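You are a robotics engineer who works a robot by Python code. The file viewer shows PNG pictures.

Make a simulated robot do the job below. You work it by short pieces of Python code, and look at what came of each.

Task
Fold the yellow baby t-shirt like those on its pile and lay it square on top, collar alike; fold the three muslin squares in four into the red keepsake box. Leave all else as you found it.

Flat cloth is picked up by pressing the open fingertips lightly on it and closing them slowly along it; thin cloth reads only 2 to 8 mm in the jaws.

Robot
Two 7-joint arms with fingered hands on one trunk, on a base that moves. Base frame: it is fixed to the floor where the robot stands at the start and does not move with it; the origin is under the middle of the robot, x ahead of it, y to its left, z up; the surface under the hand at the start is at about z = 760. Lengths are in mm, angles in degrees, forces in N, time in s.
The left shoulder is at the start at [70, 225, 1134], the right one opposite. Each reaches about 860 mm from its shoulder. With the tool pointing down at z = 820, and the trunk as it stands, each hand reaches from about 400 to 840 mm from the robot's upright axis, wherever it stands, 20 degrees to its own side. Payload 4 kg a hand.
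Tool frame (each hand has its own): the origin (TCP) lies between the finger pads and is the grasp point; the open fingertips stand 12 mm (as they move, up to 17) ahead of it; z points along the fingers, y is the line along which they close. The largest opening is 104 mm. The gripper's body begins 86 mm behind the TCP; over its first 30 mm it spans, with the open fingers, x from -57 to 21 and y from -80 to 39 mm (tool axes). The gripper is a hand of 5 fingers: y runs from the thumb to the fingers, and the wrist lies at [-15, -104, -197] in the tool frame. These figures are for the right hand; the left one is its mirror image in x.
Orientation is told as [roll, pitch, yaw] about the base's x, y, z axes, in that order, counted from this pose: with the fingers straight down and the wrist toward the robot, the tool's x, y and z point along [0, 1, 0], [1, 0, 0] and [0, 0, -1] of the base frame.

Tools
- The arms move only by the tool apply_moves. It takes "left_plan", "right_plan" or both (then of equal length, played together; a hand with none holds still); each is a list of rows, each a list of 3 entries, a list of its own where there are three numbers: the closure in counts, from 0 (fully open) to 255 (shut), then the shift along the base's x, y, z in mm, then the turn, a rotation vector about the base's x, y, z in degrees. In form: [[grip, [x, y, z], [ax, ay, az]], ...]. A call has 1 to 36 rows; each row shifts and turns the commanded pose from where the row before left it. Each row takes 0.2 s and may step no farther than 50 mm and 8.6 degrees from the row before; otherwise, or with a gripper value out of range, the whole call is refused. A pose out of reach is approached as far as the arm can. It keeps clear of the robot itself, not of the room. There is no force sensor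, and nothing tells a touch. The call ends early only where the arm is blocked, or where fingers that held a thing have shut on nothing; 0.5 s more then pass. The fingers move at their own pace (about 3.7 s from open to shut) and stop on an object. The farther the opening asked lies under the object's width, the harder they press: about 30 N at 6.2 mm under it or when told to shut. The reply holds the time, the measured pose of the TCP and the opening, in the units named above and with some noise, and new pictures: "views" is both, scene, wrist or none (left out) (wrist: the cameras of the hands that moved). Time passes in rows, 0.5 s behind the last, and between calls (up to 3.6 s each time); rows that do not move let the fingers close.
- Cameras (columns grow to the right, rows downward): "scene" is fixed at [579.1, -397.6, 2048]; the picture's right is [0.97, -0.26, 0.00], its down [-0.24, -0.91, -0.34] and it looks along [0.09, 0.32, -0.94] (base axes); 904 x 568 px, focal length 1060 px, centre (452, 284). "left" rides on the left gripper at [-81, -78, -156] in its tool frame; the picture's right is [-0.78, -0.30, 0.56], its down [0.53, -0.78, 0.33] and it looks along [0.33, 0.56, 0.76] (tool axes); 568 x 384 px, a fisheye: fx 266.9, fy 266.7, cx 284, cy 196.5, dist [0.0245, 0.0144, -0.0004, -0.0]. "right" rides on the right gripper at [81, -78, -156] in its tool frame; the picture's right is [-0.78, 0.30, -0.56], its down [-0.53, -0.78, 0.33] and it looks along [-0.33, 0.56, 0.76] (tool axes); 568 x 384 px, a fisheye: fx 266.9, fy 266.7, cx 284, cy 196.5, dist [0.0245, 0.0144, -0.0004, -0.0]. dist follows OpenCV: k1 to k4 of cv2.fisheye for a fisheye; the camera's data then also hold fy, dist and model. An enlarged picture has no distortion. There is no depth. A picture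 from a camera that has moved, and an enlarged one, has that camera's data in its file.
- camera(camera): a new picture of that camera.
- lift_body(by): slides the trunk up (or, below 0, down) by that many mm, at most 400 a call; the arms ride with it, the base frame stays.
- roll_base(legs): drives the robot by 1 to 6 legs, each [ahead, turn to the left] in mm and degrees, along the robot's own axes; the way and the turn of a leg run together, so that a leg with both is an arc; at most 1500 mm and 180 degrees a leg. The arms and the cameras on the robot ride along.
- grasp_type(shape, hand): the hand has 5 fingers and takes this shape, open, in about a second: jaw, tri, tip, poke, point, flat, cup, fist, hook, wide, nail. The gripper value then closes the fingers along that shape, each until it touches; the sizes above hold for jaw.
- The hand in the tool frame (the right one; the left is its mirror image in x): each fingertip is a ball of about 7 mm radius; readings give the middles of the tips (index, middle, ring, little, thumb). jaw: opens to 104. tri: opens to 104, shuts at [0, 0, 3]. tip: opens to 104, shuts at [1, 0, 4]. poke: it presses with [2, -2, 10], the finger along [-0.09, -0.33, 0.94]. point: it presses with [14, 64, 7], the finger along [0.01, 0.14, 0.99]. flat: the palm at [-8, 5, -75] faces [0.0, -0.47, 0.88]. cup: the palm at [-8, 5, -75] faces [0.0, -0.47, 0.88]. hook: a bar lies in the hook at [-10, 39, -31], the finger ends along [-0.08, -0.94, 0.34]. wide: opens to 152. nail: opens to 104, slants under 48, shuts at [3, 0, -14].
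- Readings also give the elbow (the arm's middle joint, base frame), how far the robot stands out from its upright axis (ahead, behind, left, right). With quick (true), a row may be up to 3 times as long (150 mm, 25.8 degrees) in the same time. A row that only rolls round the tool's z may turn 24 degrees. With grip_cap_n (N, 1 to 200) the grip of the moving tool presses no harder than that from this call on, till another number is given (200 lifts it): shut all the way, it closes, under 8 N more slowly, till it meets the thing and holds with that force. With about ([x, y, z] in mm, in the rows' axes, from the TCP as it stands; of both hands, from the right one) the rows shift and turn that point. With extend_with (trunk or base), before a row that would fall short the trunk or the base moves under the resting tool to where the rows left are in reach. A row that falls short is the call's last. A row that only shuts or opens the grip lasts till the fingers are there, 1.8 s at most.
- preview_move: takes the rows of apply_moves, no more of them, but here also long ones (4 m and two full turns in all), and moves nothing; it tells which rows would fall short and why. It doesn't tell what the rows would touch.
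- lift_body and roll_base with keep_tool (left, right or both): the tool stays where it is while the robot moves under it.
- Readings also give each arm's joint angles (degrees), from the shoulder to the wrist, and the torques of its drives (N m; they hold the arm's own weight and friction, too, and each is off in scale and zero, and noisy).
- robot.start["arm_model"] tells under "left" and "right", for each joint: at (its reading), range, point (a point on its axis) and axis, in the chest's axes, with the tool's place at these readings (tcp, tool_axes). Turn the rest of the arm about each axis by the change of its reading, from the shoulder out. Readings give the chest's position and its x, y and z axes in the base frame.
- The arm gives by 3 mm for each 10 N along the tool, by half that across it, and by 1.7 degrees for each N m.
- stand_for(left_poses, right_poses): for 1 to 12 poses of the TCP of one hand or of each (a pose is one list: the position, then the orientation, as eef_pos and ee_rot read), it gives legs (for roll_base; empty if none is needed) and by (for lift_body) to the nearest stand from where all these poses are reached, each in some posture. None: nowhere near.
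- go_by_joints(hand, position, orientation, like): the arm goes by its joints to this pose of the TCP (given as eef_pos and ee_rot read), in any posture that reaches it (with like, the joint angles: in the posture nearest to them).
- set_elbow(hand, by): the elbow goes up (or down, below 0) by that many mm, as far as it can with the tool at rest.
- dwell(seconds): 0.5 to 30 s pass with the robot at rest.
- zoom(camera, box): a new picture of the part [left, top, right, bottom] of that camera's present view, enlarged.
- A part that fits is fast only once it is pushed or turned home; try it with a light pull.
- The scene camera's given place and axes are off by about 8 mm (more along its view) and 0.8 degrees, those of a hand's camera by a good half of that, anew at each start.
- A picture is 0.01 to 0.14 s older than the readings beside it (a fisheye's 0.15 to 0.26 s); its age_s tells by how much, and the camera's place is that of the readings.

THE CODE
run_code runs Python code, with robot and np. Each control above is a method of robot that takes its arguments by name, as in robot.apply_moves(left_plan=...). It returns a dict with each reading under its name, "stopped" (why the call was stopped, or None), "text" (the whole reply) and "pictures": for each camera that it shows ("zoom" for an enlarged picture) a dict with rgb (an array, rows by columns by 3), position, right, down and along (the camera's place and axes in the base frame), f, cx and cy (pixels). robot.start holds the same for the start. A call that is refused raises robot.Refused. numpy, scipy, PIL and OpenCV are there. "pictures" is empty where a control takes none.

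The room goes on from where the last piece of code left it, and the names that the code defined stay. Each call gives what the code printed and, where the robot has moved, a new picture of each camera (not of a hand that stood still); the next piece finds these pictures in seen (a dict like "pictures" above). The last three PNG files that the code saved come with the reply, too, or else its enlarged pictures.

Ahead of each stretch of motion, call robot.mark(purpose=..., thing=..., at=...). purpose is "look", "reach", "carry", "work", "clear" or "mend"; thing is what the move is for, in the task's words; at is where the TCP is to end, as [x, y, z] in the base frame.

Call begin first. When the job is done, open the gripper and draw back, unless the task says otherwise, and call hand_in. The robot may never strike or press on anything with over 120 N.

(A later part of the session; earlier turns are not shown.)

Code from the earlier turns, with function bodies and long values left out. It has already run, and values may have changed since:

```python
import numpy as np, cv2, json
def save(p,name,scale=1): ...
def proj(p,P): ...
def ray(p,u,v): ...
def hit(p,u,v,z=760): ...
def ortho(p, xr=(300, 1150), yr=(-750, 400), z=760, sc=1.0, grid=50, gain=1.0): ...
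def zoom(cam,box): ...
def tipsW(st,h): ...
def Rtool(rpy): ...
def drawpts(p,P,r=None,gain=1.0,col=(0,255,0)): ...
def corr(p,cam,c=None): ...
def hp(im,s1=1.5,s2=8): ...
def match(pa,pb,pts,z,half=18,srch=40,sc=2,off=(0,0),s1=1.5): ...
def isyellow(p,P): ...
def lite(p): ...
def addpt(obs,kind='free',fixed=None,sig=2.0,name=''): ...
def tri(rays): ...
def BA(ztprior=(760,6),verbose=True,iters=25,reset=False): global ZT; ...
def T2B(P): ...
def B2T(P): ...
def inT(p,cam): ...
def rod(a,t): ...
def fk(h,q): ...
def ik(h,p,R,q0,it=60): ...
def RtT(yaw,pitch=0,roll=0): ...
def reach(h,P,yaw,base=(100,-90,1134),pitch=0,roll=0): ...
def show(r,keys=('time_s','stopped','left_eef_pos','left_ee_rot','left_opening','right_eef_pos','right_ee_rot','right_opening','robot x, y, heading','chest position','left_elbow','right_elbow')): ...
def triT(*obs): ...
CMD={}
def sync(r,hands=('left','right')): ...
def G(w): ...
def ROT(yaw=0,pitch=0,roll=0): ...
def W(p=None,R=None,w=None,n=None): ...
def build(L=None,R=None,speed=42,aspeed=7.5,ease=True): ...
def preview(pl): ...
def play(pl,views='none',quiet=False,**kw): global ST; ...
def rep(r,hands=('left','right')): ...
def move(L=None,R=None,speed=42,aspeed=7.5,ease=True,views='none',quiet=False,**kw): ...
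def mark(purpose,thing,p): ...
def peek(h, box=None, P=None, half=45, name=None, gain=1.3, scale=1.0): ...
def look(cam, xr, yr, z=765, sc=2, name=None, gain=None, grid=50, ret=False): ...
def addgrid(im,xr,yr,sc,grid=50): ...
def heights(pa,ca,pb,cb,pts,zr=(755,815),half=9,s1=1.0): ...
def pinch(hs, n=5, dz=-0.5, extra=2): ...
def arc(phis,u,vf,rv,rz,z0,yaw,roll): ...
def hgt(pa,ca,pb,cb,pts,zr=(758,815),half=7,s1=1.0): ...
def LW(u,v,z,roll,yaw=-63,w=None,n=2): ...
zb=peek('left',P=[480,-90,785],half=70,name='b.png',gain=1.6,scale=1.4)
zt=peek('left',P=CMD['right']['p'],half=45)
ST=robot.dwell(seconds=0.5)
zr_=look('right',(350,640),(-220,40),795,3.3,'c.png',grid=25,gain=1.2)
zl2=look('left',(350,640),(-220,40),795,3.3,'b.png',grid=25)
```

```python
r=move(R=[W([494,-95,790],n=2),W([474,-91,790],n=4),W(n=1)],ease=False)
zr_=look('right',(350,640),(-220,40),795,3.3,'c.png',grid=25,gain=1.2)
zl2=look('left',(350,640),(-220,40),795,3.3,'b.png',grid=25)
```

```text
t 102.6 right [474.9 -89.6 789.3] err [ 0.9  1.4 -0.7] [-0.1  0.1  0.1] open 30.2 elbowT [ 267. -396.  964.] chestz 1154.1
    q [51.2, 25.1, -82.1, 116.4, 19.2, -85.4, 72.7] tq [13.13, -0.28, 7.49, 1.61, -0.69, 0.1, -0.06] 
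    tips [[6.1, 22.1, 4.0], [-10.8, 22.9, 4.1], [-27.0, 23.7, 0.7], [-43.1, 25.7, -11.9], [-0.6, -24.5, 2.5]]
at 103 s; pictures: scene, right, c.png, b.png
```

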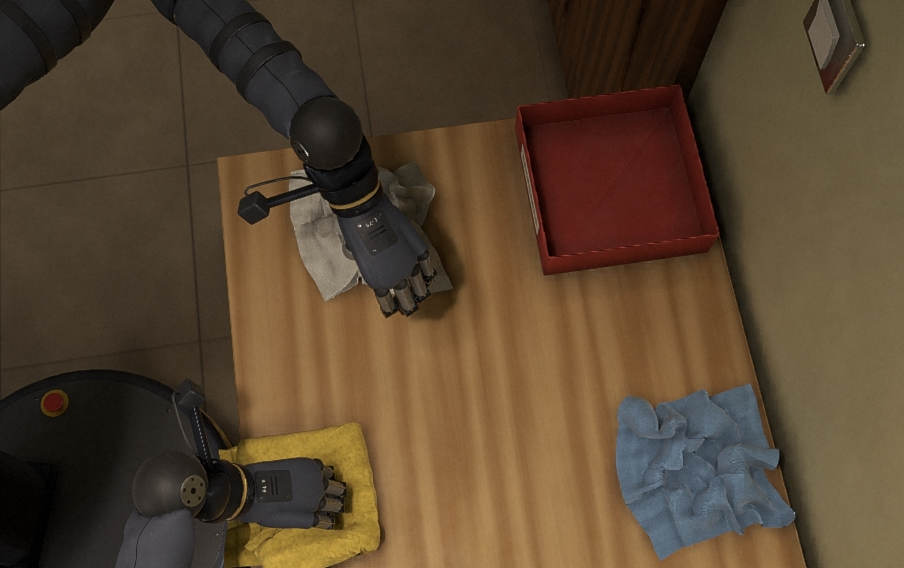

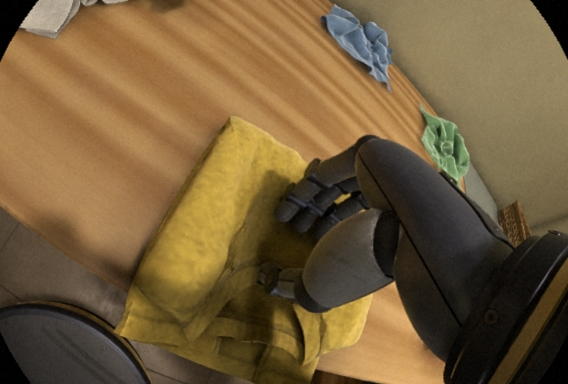

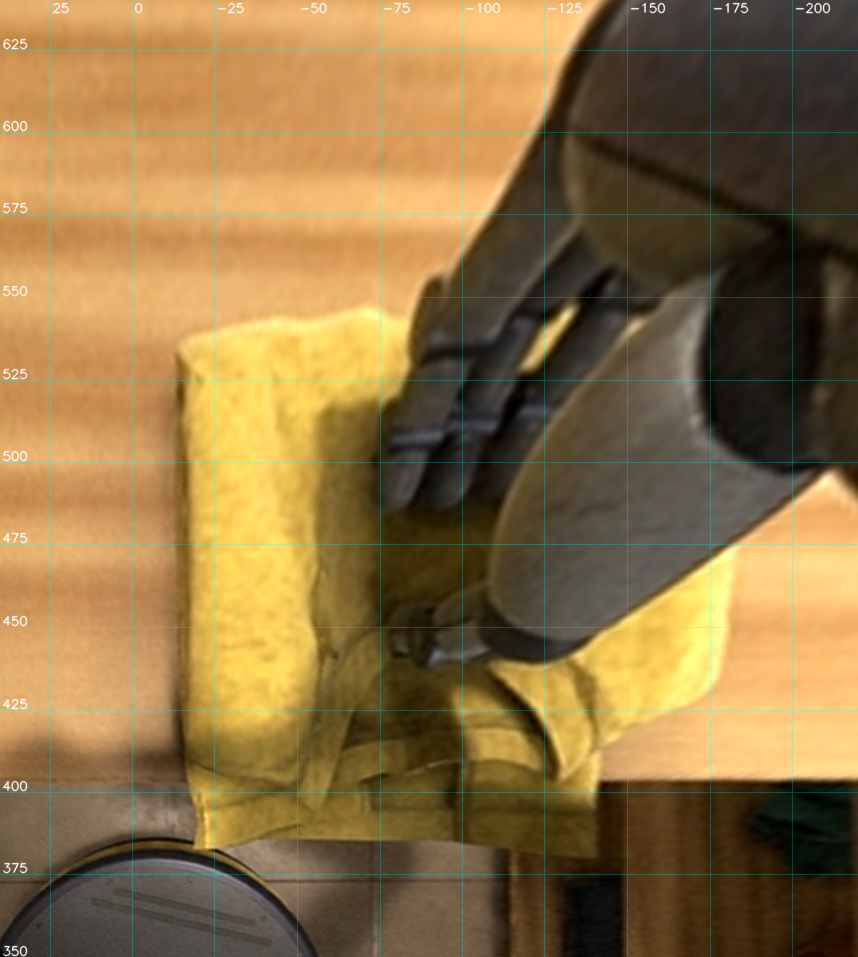

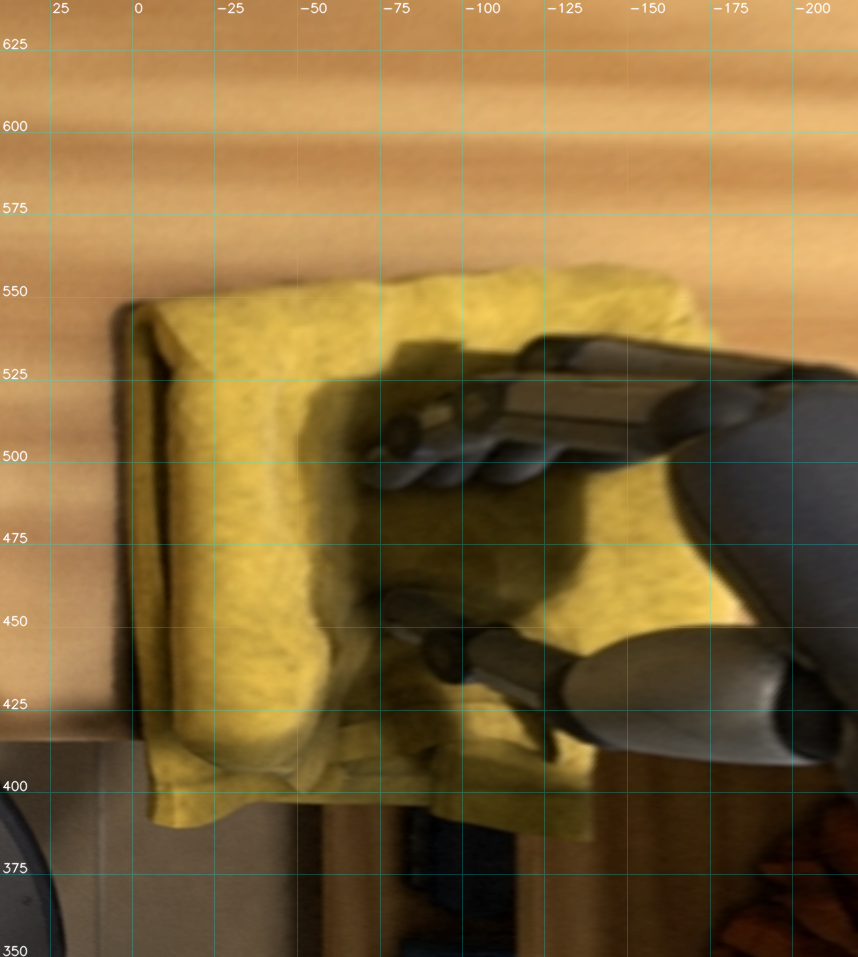

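```python
mark('reach','yellow baby t-shirt (folded)',[544,-93,775])
r=move(R=[W([478,-92,818],[0,1],34,n=2),W([520,-93,826],[0,2],n=2),W([545,-93,812],[0,3],n=2),W([545,-93,785],n=2),W([544,-93,774.5],n=2),W(n=1)])
zc=peek('right',P=[540,-93,775],half=80,name='c.png',gain=1.4,scale=1.3)
zb=peek('left',P=[530,-93,780],half=50,name='b.png',gain=1.6,scale=1.3)
```

```text
t 104.9 right [545.3 -91.6 776.4] err [1.3 1.4 1.9] [ 0.1 -0.1 -0.1] open 33.1 elbowT [ 292. -374.  976.] chestz 1155.2
    q [54.8, 20.0, -79.6, 99.5, 26.7, -77.0, 65.2] tq [13.77, -0.03, 6.59, 1.04, -0.2, 0.07, -0.15] 
    tips [[5.4, 24.4, 3.5], [-10.7, 24.7, 3.9], [-27.0, 23.7, 0.7], [-43.2, 26.4, -11.7], [0.7, -25.3, 2.8]]
at 106 s; pictures: scene, right, c.png, b.png
```

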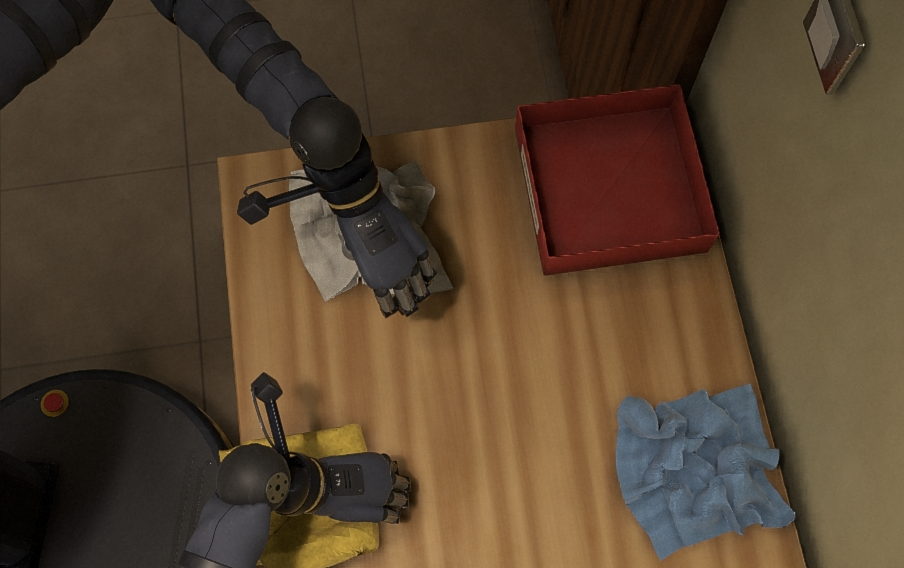

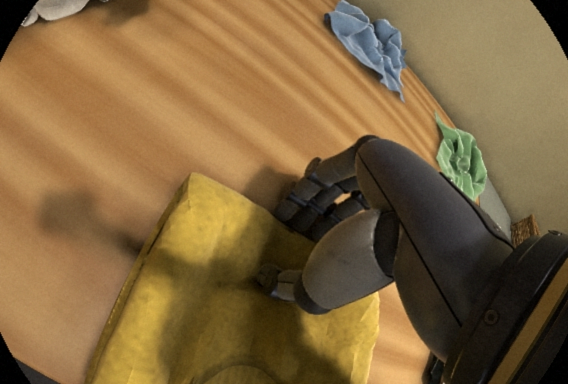

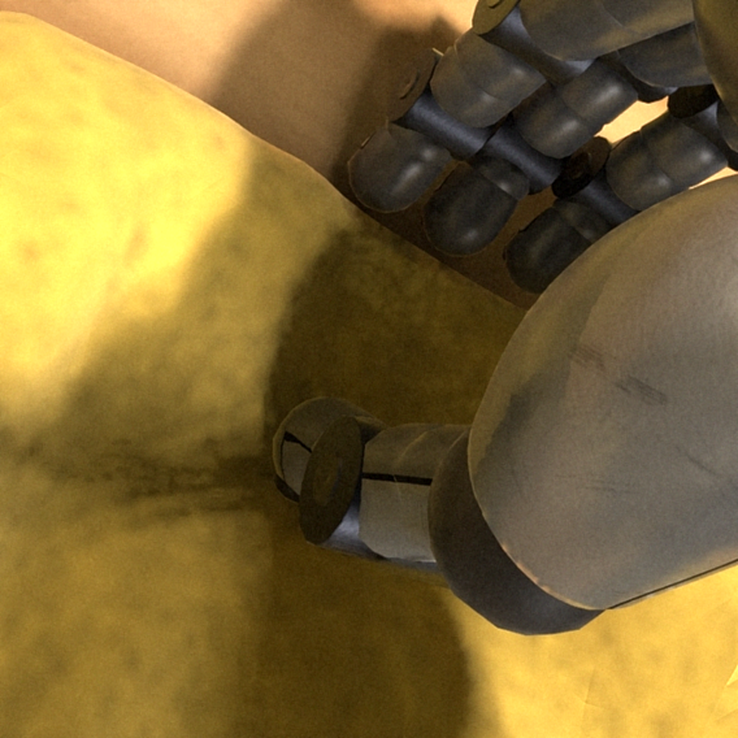

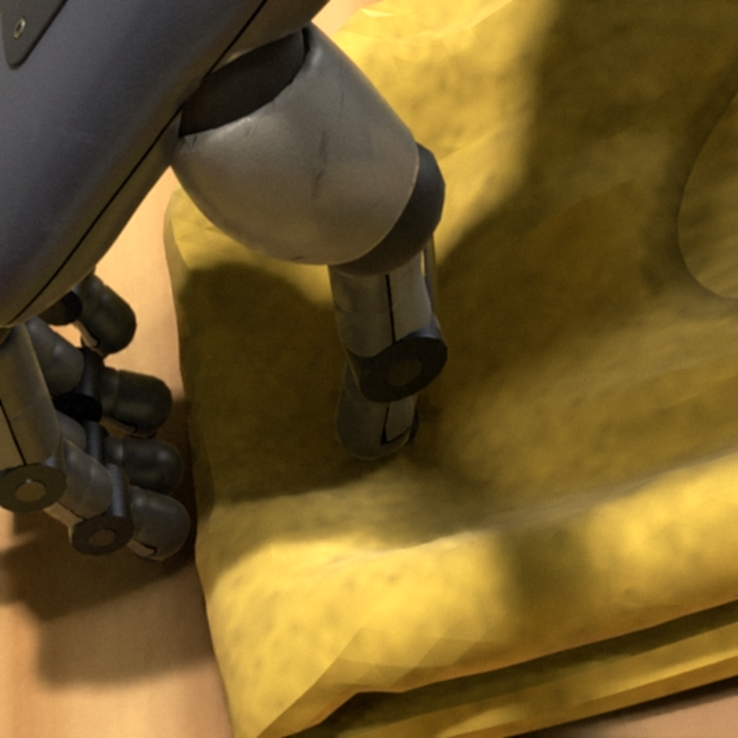

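```python
r=pinch({'right':-1},n=7,dz=0.5)
mark('carry','yellow baby t-shirt',[522,-480,814])
r=move(R=[W([530,-93,790],n=2),W([548,-98,822],[-6,0],n=3),W(n=1)])
zc=peek('right',P=[520,-93,800],half=120,name='c.png',gain=1.4,scale=1.3)
zb=peek('left',P=[500,-93,790],half=75,name='b.png',gain=1.6,scale=1.3)
```

```text
t 111.1 right [528.9 -91.3 777.7] err [2.7 1.7 2.7] [ 0.1 -0.2  0. ] open 0.0 elbowT [ 286. -379.  972.] chestz 1155.1
    q [53.8, 21.3, -79.8, 103.3, 25.4, -78.8, 66.6] tq [12.74, 0.24, 5.89, 1.28, -0.15, -0.09, -0.16] 
    tips [[6.0, 5.2, 5.6], [-11.6, 4.6, 4.3], [-27.0, 0.7, 1.2], [-43.0, 2.6, -12.2], [-0.8, -8.7, 4.2]]
t 112.5 right [549.4 -96.4 822. ] err [ 1.4  1.6 -0. ] [-0.1 -0.1  0. ] open 0.0 elbowT [ 299. -373.  984.] chestz 1155.1
    q [56.6, 19.5, -76.5, 104.4, 24.7, -85.7, 70.0] tq [16.73, -0.72, 8.81, 1.63, -0.8, 0.19, -0.17] 
    tips [[5.9, 6.4, 5.1], [-13.7, 4.0, 4.0], [-26.8, -0.8, 0.2], [-43.0, 2.6, -12.2], [-1.0, -5.8, 2.9]]
at 113 s; pictures: scene, right, c.png, b.png
```

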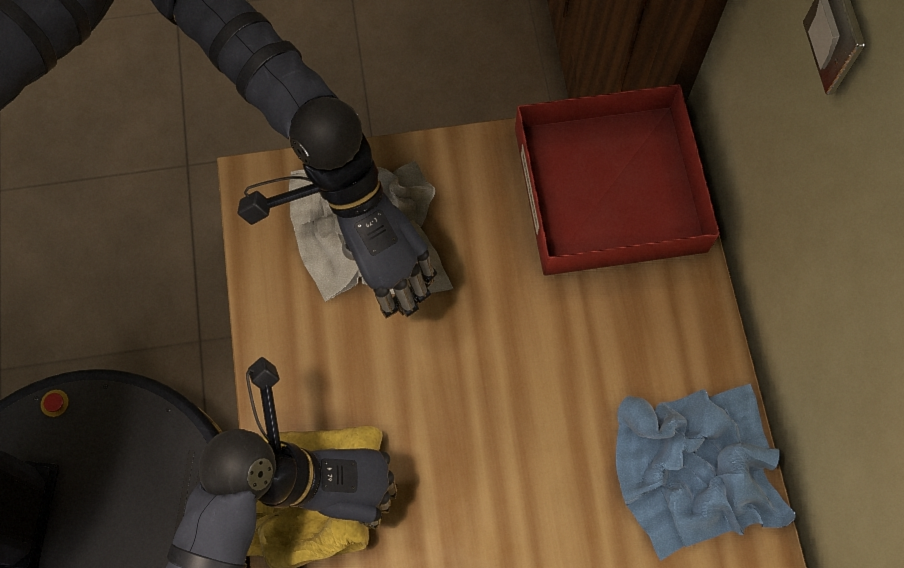

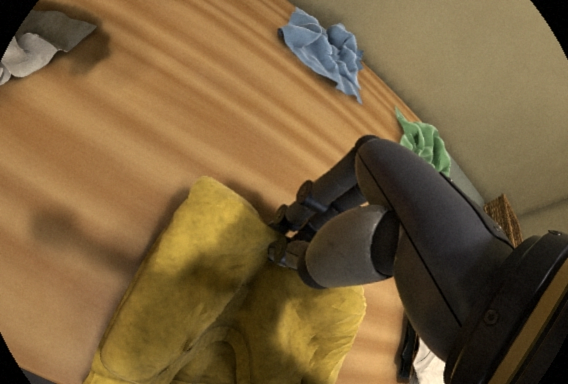

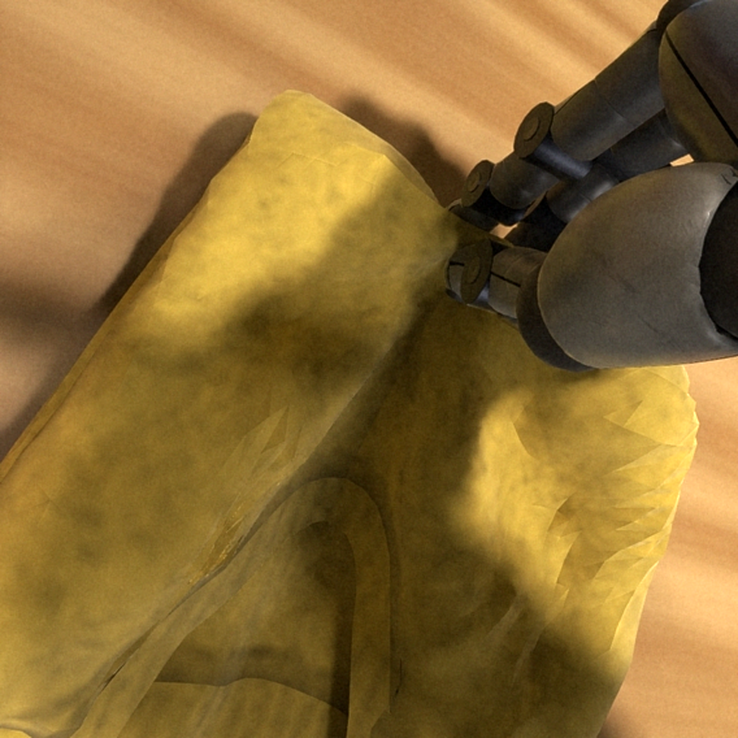

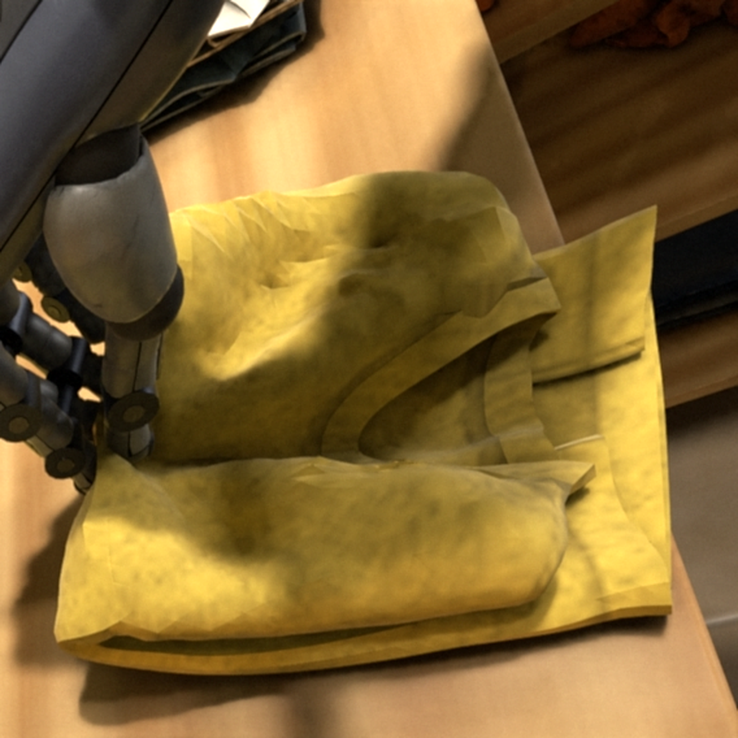

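```python
r=move(R=[W([570,-130,836],-22),W([582,-200,852],-48),W([566,-280,872],-72),W([542,-350,886],-88),W([526,-420,878],-92),W(n=1)],speed=24,aspeed=6)
look('right',(400,660),(-560,-240),800,3,'a.png',grid=25)
zc=peek('right',P=[525,-360,800],half=150,name='c.png',gain=1.2,scale=1.3)
zb=peek('left',P=[525,-380,810],half=45,name='b.png',gain=1.5,scale=1.3)
```

```text
t 116.7 right [ 526.9 -418.7  878.3] err [0.9 1.3 0.3] [ 0.2 -0.  -0.2] open 0.0 elbowT [ 258. -483. 1113.] chestz 1155.8
    q [80.3, 42.6, -90.0, 92.5, 53.5, -106.7, 126.3] tq [17.4, 0.84, 8.56, -0.47, -0.75, -0.56, -0.05] 
    tips [[6.4, 7.2, 4.9], [-13.7, 4.0, 4.0], [-26.8, -0.8, 0.2], [-43.0, 2.6, -12.2], [-0.6, -5.2, 2.5]]
at 118 s; pictures: scene, right, a.png, c.png, b.png
```

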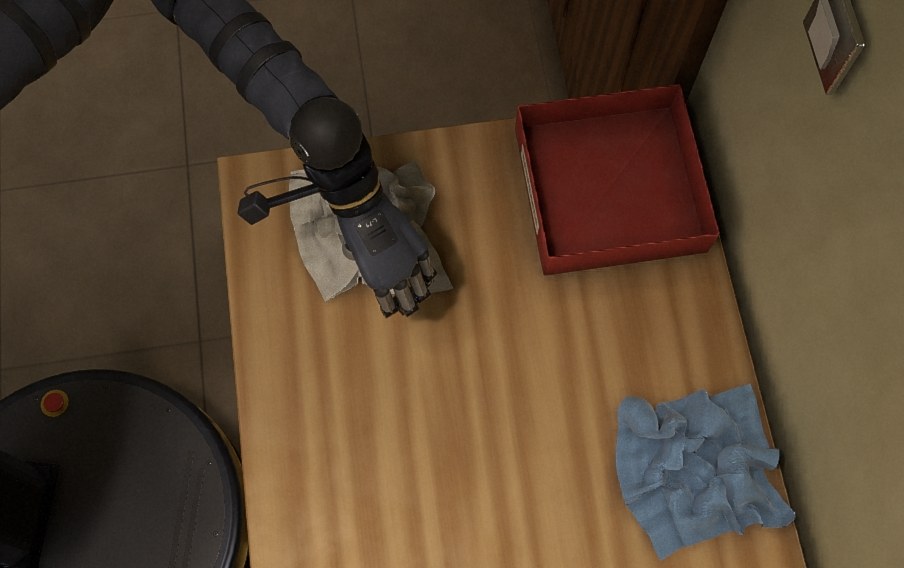

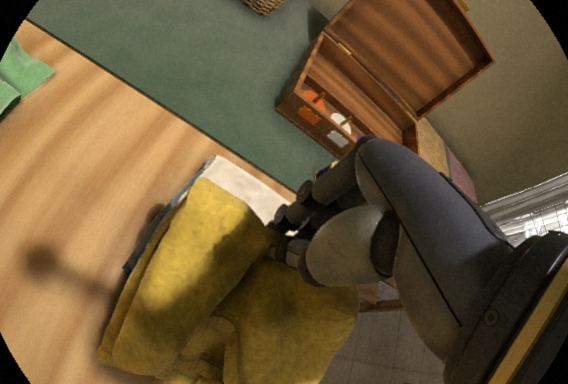

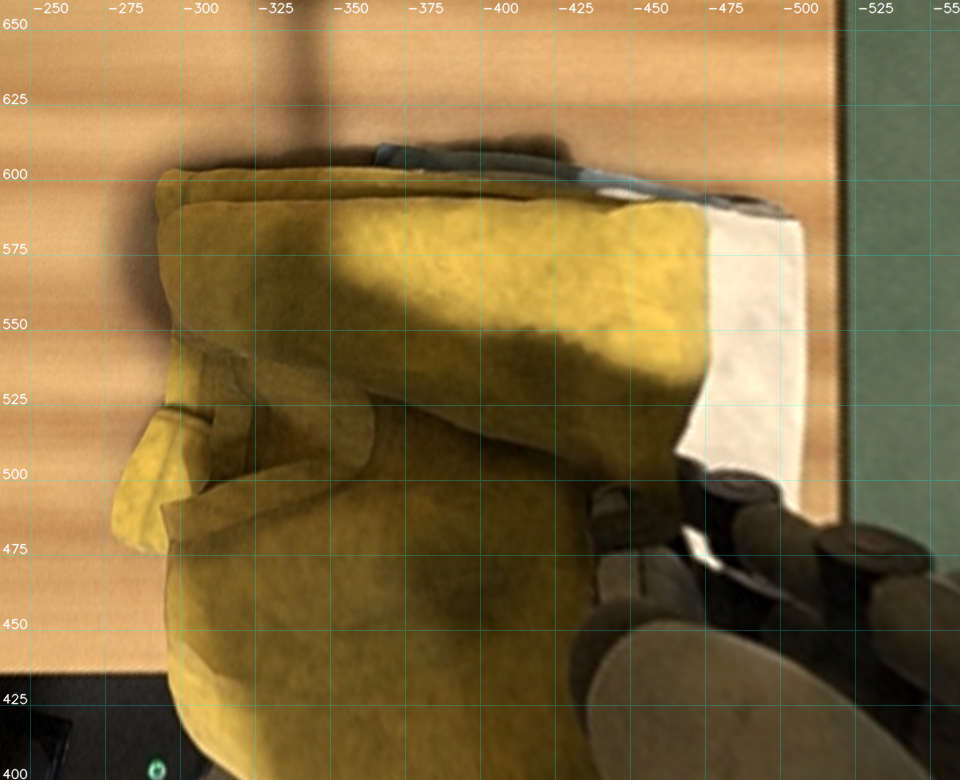

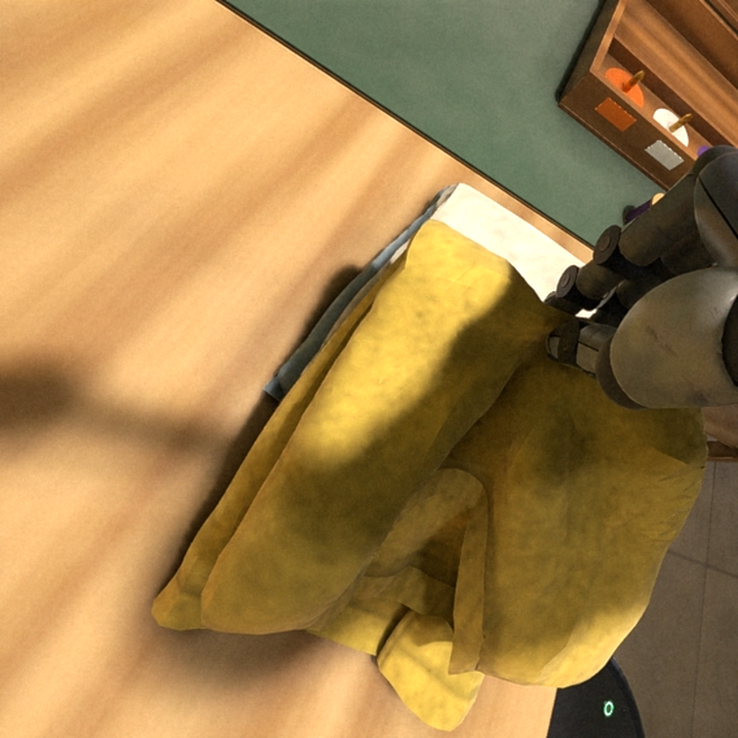

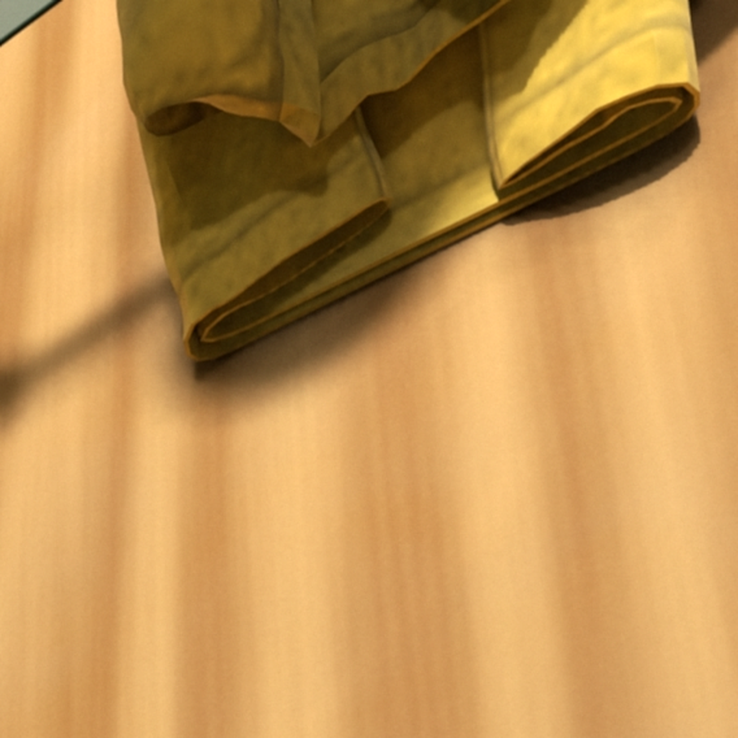

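```python
r=move(R=[W([522,-448,858],-92,n=3),W([520,-468,830],-92,n=4),W(n=1)],speed=24)
zr_=look('right',(400,660),(-560,-240),815,3,'a.png',grid=25)
zc=peek('right',P=[525,-400,800],half=150,name='c.png',gain=1.2,scale=1.3)
zb=zoom('left',[315,0,405,70]); save(np.clip(zb['rgb']*1.5,0,255),'b.png',1.3)
```

```text
t 119.4 right [ 521.3 -466.2  830.2] err [1.3 1.8 0.2] [ 0.2 -0.  -0.1] open 0.0 elbowT [ 237. -494. 1095.] chestz 1155.7
    q [75.6, 46.1, -91.2, 88.0, 49.2, -98.3, 122.7] tq [16.91, 1.96, 8.32, -0.07, -0.78, -0.53, -0.16] 
    tips [[6.4, 7.2, 4.9], [-13.7, 4.0, 4.0], [-26.8, -0.8, 0.2], [-43.0, 2.6, -12.2], [-0.6, -5.2, 2.5]]
at 120 s; pictures: scene, right, a.png, c.png, b.png
```

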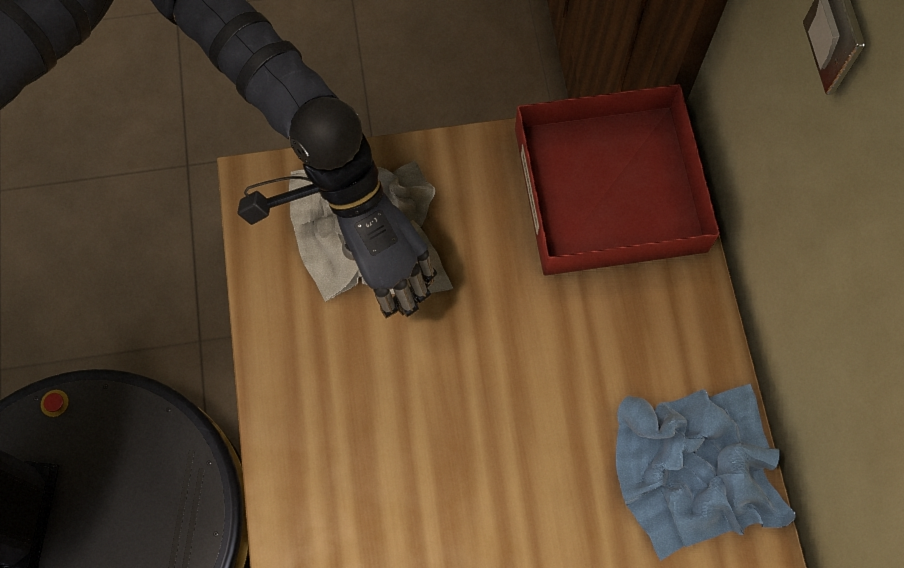

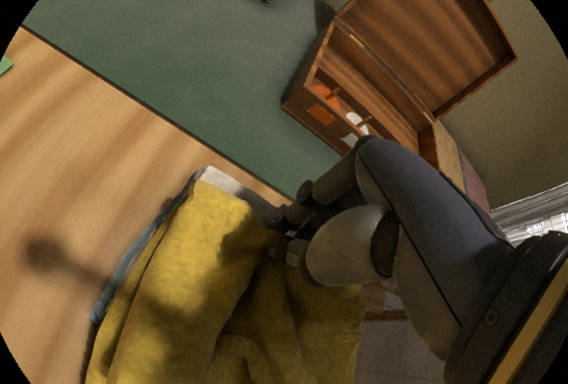

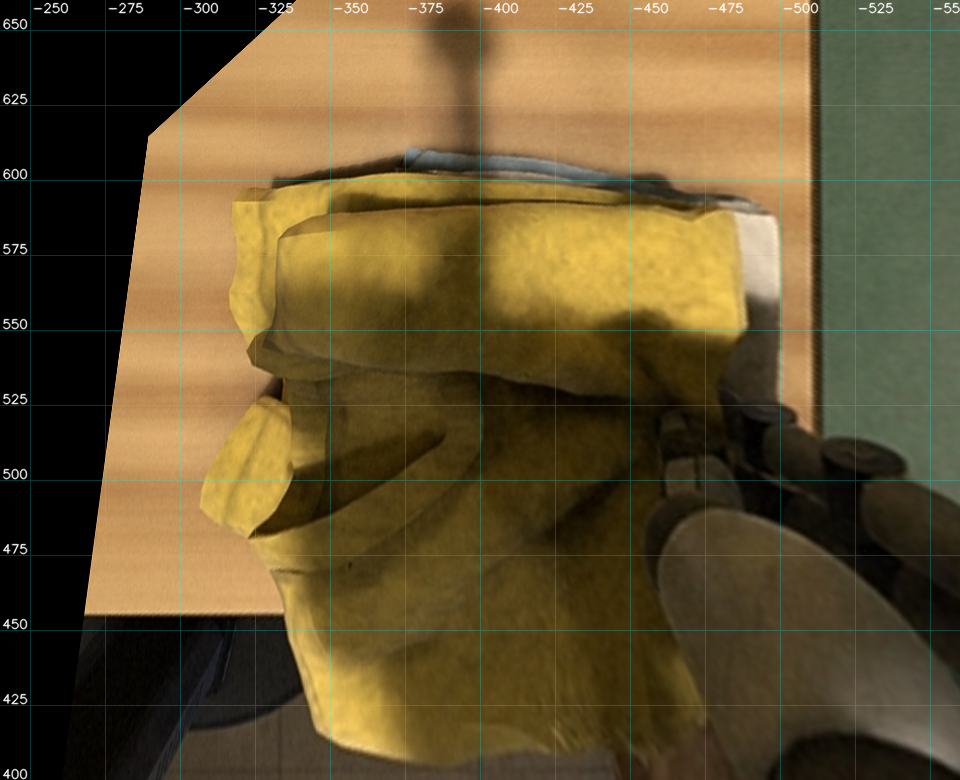

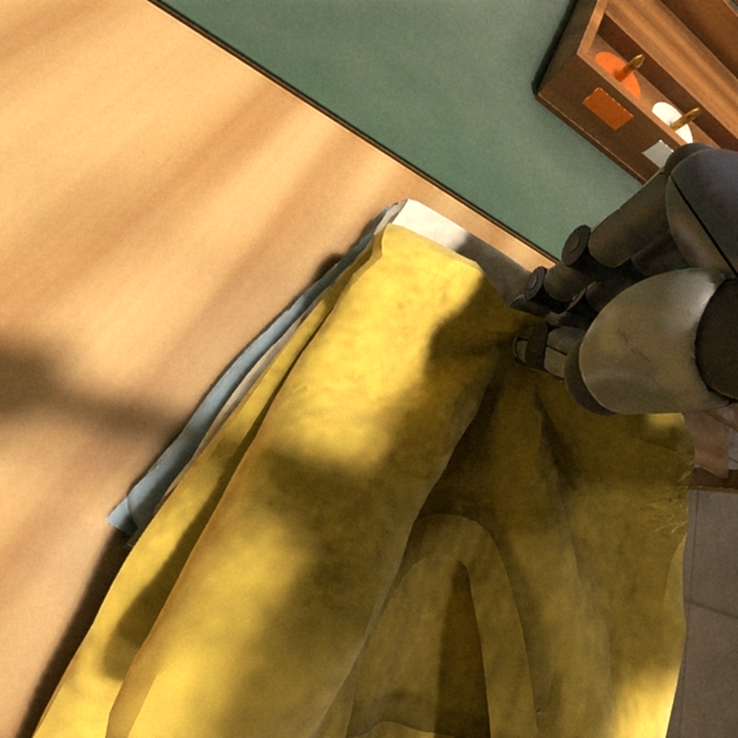

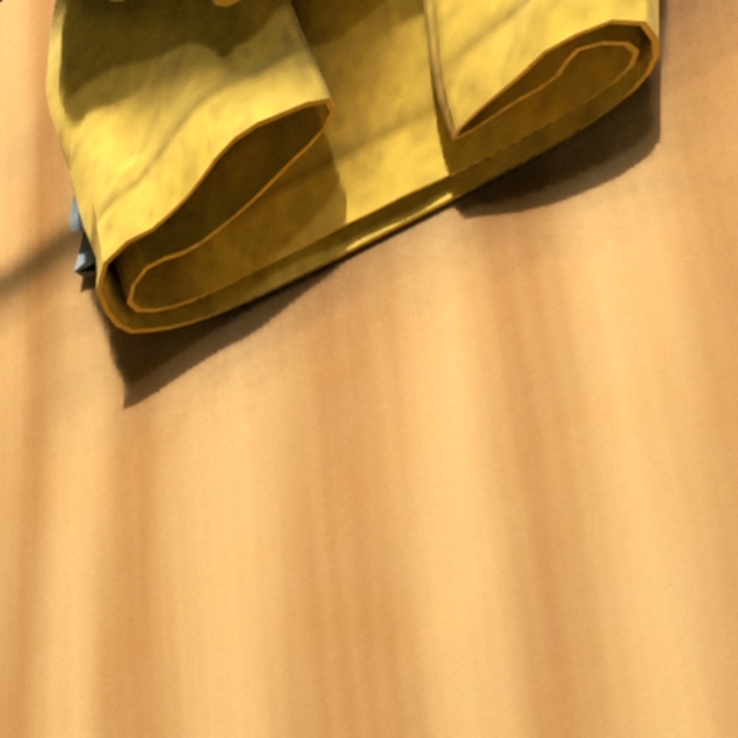

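```python
r=move(R=[W([523,-489,822],-92,n=4),W([523,-490,817],n=1)],speed=24,quiet=True)
mark('clear','yellow baby t-shirt',[530,-470,930])
r=move(R=[W([523,-505,819],w=38,n=7),W([523,-508,850],n=2),W([525,-500,900],-85,n=2),W([530,-470,940],-60,n=3),W(n=1)],ease=False)
zr_=look('right',(400,660),(-560,-280),820,3,'a.png',grid=25)
zc=peek('right',P=[525,-420,810],half=100,name='c.png',gain=1.2,scale=1.3)
zb=zoom('left',[290,0,430,70]); save(np.clip(zb['rgb']*1.5,0,255),'b.png',1.3)
```

```text
t 124.5 right [ 531.1 -468.6  940.3] err [1.1 1.4 0.3] [-0.2 -0.1  0. ] open 38.2 elbowT [ 189. -526. 1145.] chestz 1154.0
    q [87.3, 57.1, -89.3, 101.2, 51.0, -89.4, 91.3] tq [15.58, 0.58, 10.08, -0.47, -0.66, -0.21, -0.09] 
    tips [[5.7, 25.9, 4.3], [-10.8, 25.3, 3.8], [-27.5, 26.4, 0.4], [-43.0, 28.1, -11.8], [-0.3, -26.5, 2.8]]
at 125 s; pictures: scene, right, a.png, c.png, b.png
```

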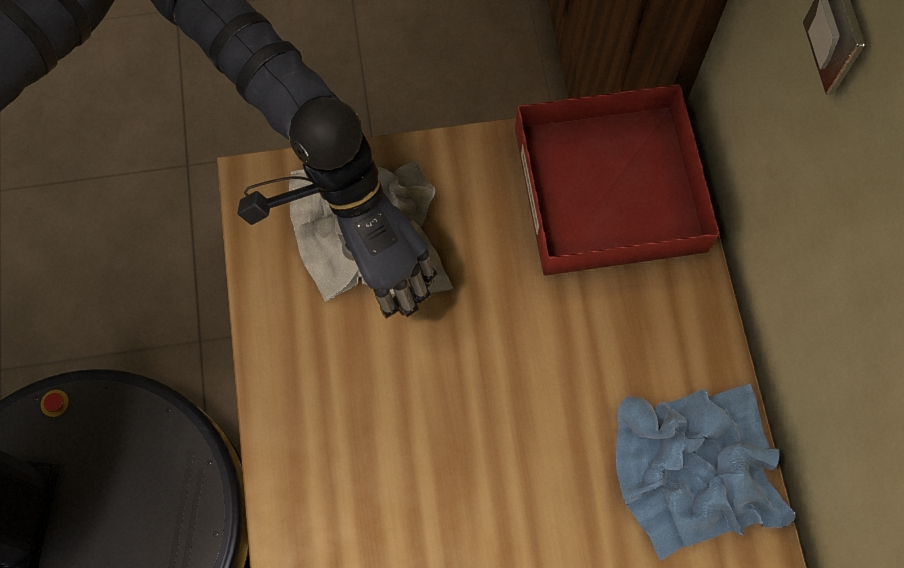

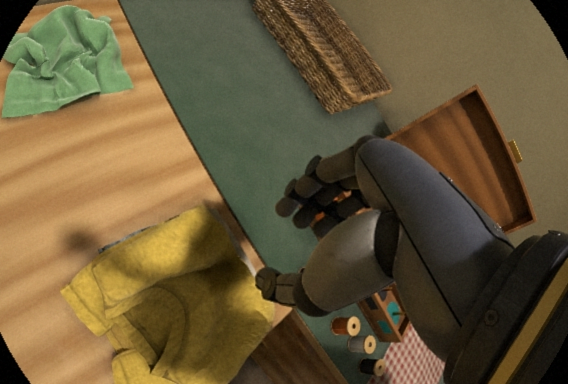

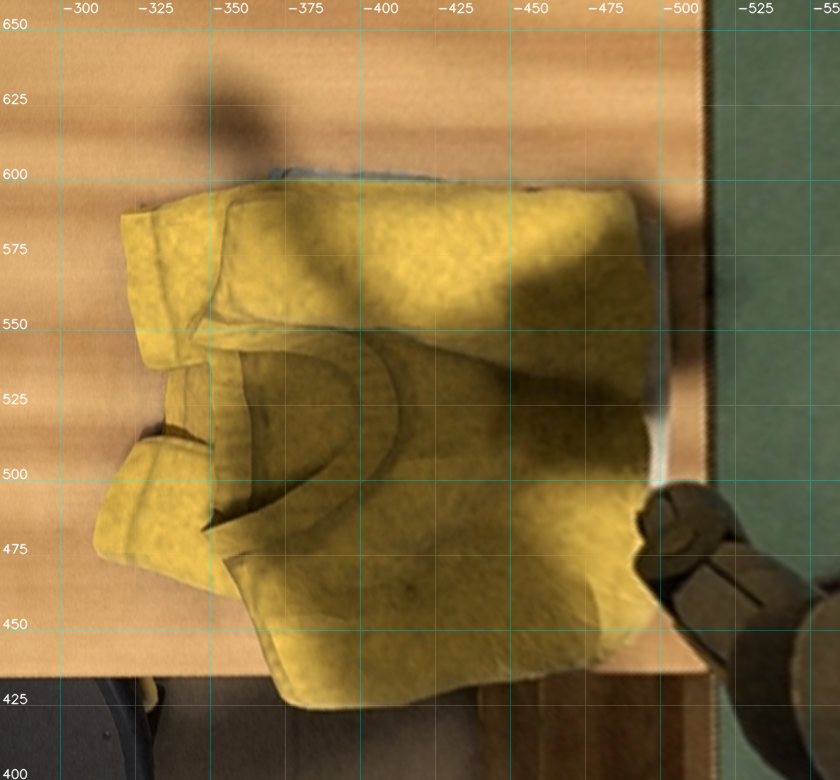

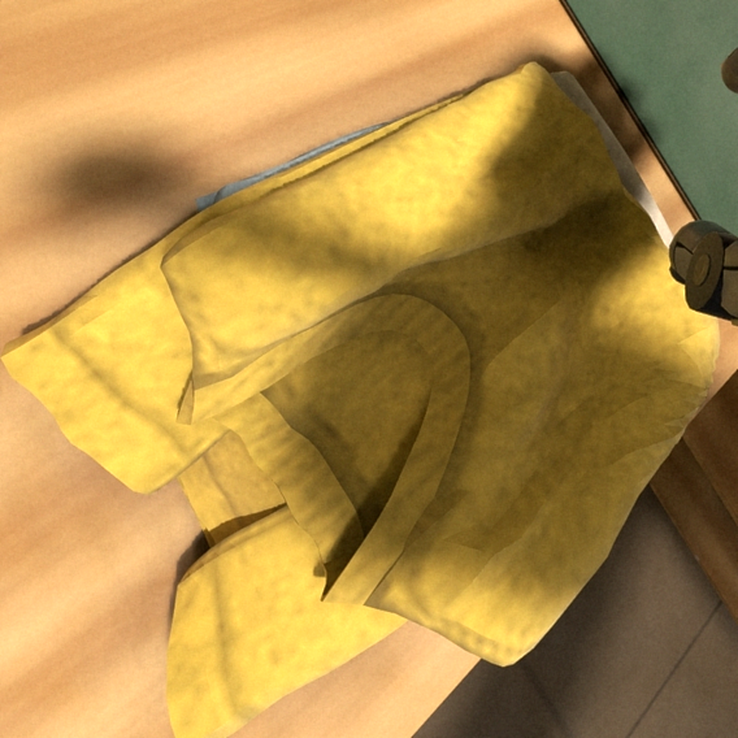

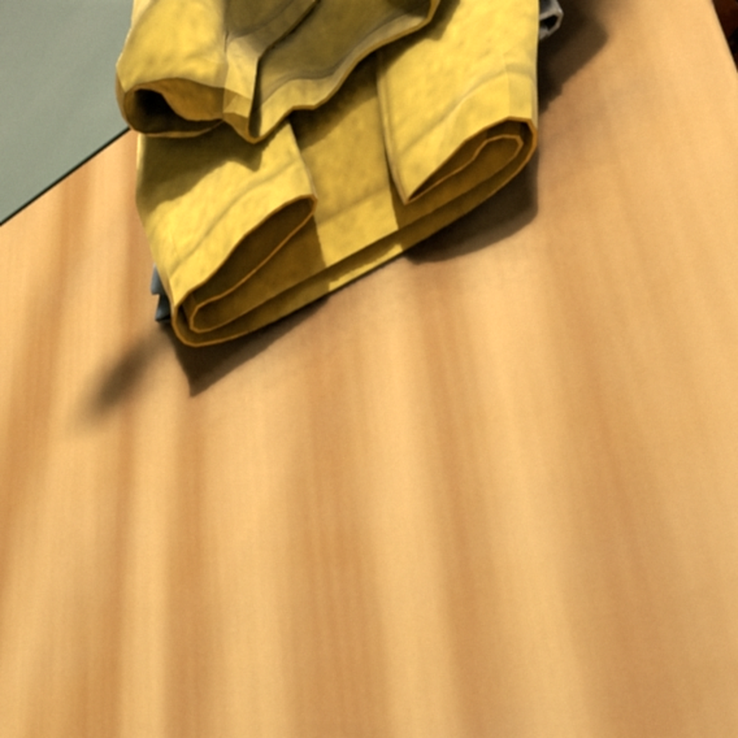

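```python
mark('reach','yellow baby t-shirt (square it on the pile)',[532,-285,790])
pl=build(L=[W([570,-40,880],-40,100),W([534,-230,860],-5),W([532,-272,830],0,n=2),W(n=1)],R=[W([555,-520,935],-25,30),W([560,-555,915],0),W(n=2),W(n=1)])
preview(pl); r=play(pl)
zl_=look('left',(400,660),(-560,-280),820,3,'a.png',grid=25)
zr_=look('right',(400,660),(-560,-280),820,3,'b.png',grid=25)
```

```text
every row is in reach
left fingertips at the last pose, as now bent (base frame): [[518.0, -340.0, 826.0], [520.0, -323.0, 826.0], [522.0, -307.0, 830.0], [527.0, -292.0, 842.0], [474.0, -329.0, 827.0]]
right fingertips at the last pose, as now bent (base frame): [[520.0, -612.0, 912.0], [518.0, -629.0, 912.0], [516.0, -645.0, 916.0], [516.0, -661.0, 928.0], [466.0, -612.0, 913.0]]
t 127.3 left [ 532.3 -272.1  830. ] err [ 0.3 -0.1 -0. ] [ 0.1  0.1 -0.1] open 97.9 elbowT [ 431.   53. 1046.] chestz 1154.7
    q [69.7, -13.6, -88.5, 66.7, 32.6, -90.8, 94.2] tq [15.57, -3.24, 5.15, 2.29, -0.57, -0.03, 0.17] 
    tips [[-5.3, 52.1, 4.7], [11.5, 56.5, 4.9], [27.4, 57.8, -0.3], [43.2, 53.8, -16.8], [-0.2, -57.6, 1.8]]
t 127.3 right [ 561.6 -553.5  915.3] err [1.6 1.5 0.3] [ 0.2  0.1 -0.3] open 30.2 elbowT [ 148. -539. 1135.] chestz 1154.7
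    q [82.3, 64.3, -86.2, 76.0, 88.9, -49.2, -2.0] tq [15.59, 1.66, 9.44, -0.15, 0.12, 0.66, -0.07] 
    tips [[5.6, 21.6, 4.2], [-10.7, 21.1, 3.2], [-27.1, 23.2, 0.0], [-43.3, 25.6, -11.9], [-0.3, -22.8, 2.5]]
at 127 s; pictures: scene, right, left, a.png, b.png
```

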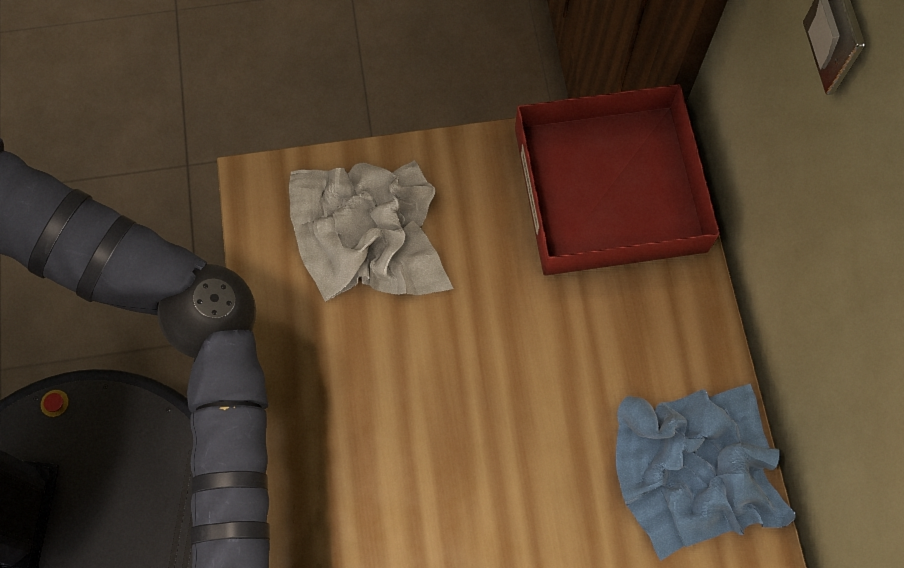

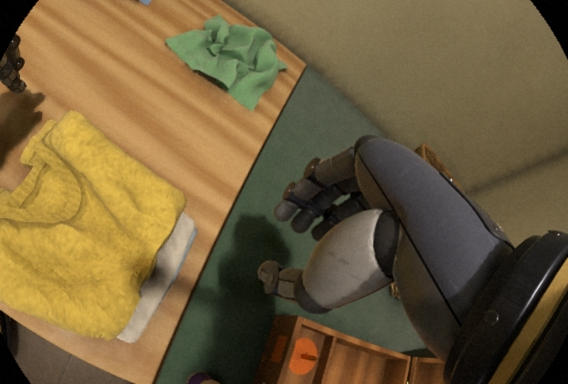

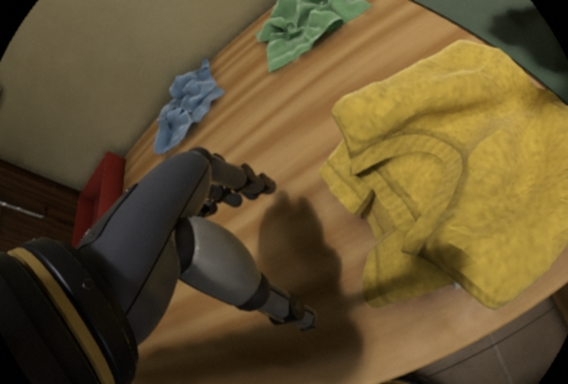

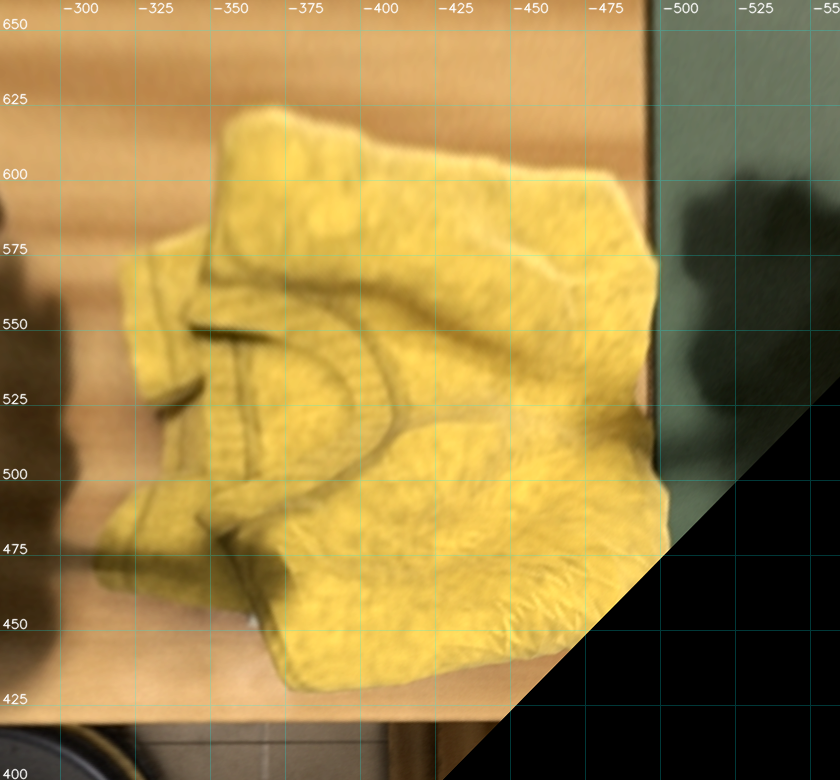

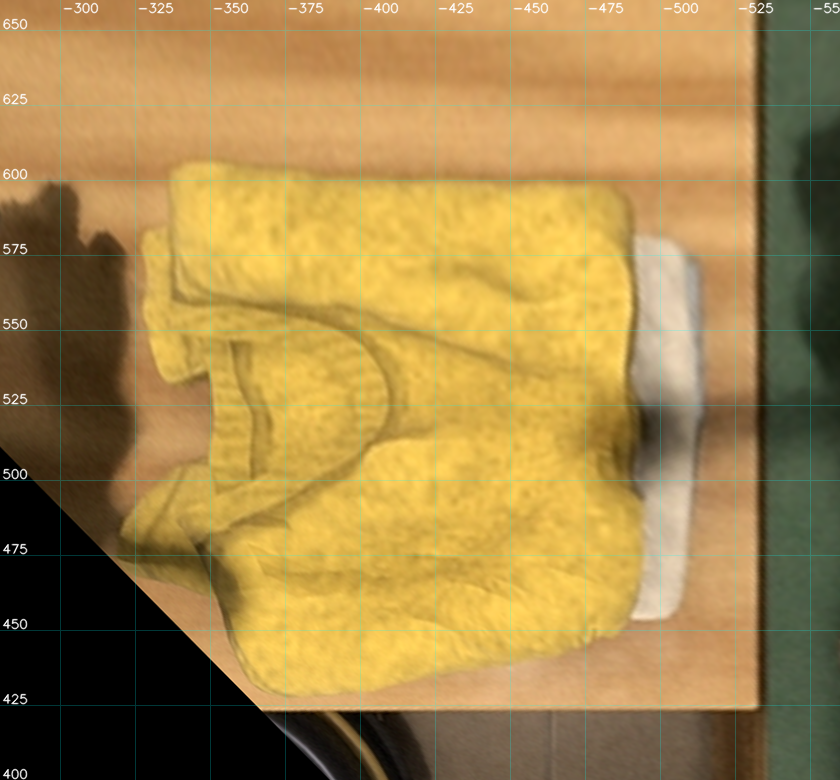

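```python
def tri2(pa,ca,qa,pb,cb,qb,z):
    return triT((ca,pa,proj(inT(pa,ca),[qa[0],qa[1],z])),(cb,pb,proj(inT(pb,cb),[qb[0],qb[1],z])))
for nm,qa,qb in [('far hem',(575,-319),(583,-327)),('near hem',(470,-311),(477,-319)),('far collar tip',(551,-341),(549,-345)),('near collar tip',(488,-345),(488,-339)),('far shoulder',(618,-356),(603,-337)),('near shoulder',(431,-377),(430,-366)),('neck',(524,-411),(527,-410))]:
    print(nm,tri2(zl_,'left',qa,zr_,'right',qb,820))
print(hgt(zr_,'right',zl_,'left',[(u,v) for u in (580,550,520,490,460) for v in (-375,-420,-460)],zr=(800,865),half=9))
```

```text
far hem (array([ 591.4, -313.7,  798.1]), array([0.3, 0.3]))
near hem (array([ 474.3, -303. ,  794.2]), array([1.7, 1.7]))
far collar tip (array([ 551.3, -341.7,  816.5]), array([1.8, 1.8]))
near collar tip (array([ 487. , -345.3,  830. ]), array([1.2, 1.2]))
far shoulder (array([ 587.3, -355.9,  851.8]), array([0.7, 0.7]))
near shoulder (array([ 434. , -374.7,  838.9]), array([0.5, 0.5]))
neck (array([ 525.6, -410.6,  819.7]), array([1.5, 1.5]))
[(580, -375, 855.5, 0.64), (580, -420, 845.0, 0.55), (580, -460, 835.0, 0.7), (550, -375, 840.0, 0.71), (550, -420, 832.5, 0.65), (550, -460, 841.5, 0.58), (520, -375, 815.0, 0.84), (520, -420, 823.0, 0.58), (520, -460, 815.0, 0.33), (490, -375, 834.0, 0.79), (490, -420, 835.0, 0.71), (490, -460, 826.5, 0.5), (460, -375, 842.0, 0.62), (460, -420, 847.5, 0.48), (460, -460, 814.0, 0.24)]
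at 127 s; pictures: none, as the robot has not moved
```

```python
mark('work','yellow baby t-shirt (square it on the pile)',[533,-323,802])
r=move(L=[W([533,-280,805],n=2),W([533,-290,794],n=2),W([533,-323,802],n=7),W(n=1)],ease=False)
zl_=look('left',(400,660),(-560,-280),820,3,'a.png',grid=25)
zr_=look('right',(400,660),(-560,-280),820,3,'b.png',grid=25)
```

```text
t 128.8 left [ 533.3 -295.5  794.5] err [ 0.3 27.5 -7.5] [ 0.1  0.1 -0.2] open 97.9 elbowT [ 407.   26. 1033.] chestz 1154.7
    q [66.5, -19.3, -90.1, 55.2, 30.2, -84.6, 92.9] tq [15.09, -5.34, 4.06, 2.09, -0.57, 0.11, 0.16] 
    tips [[-5.3, 52.1, 4.7], [11.5, 56.5, 4.9], [27.4, 57.8, -0.3], [43.2, 53.8, -16.8], [-0.2, -57.6, 1.8]]
at 129 s; pictures: scene, left, a.png, b.png
```

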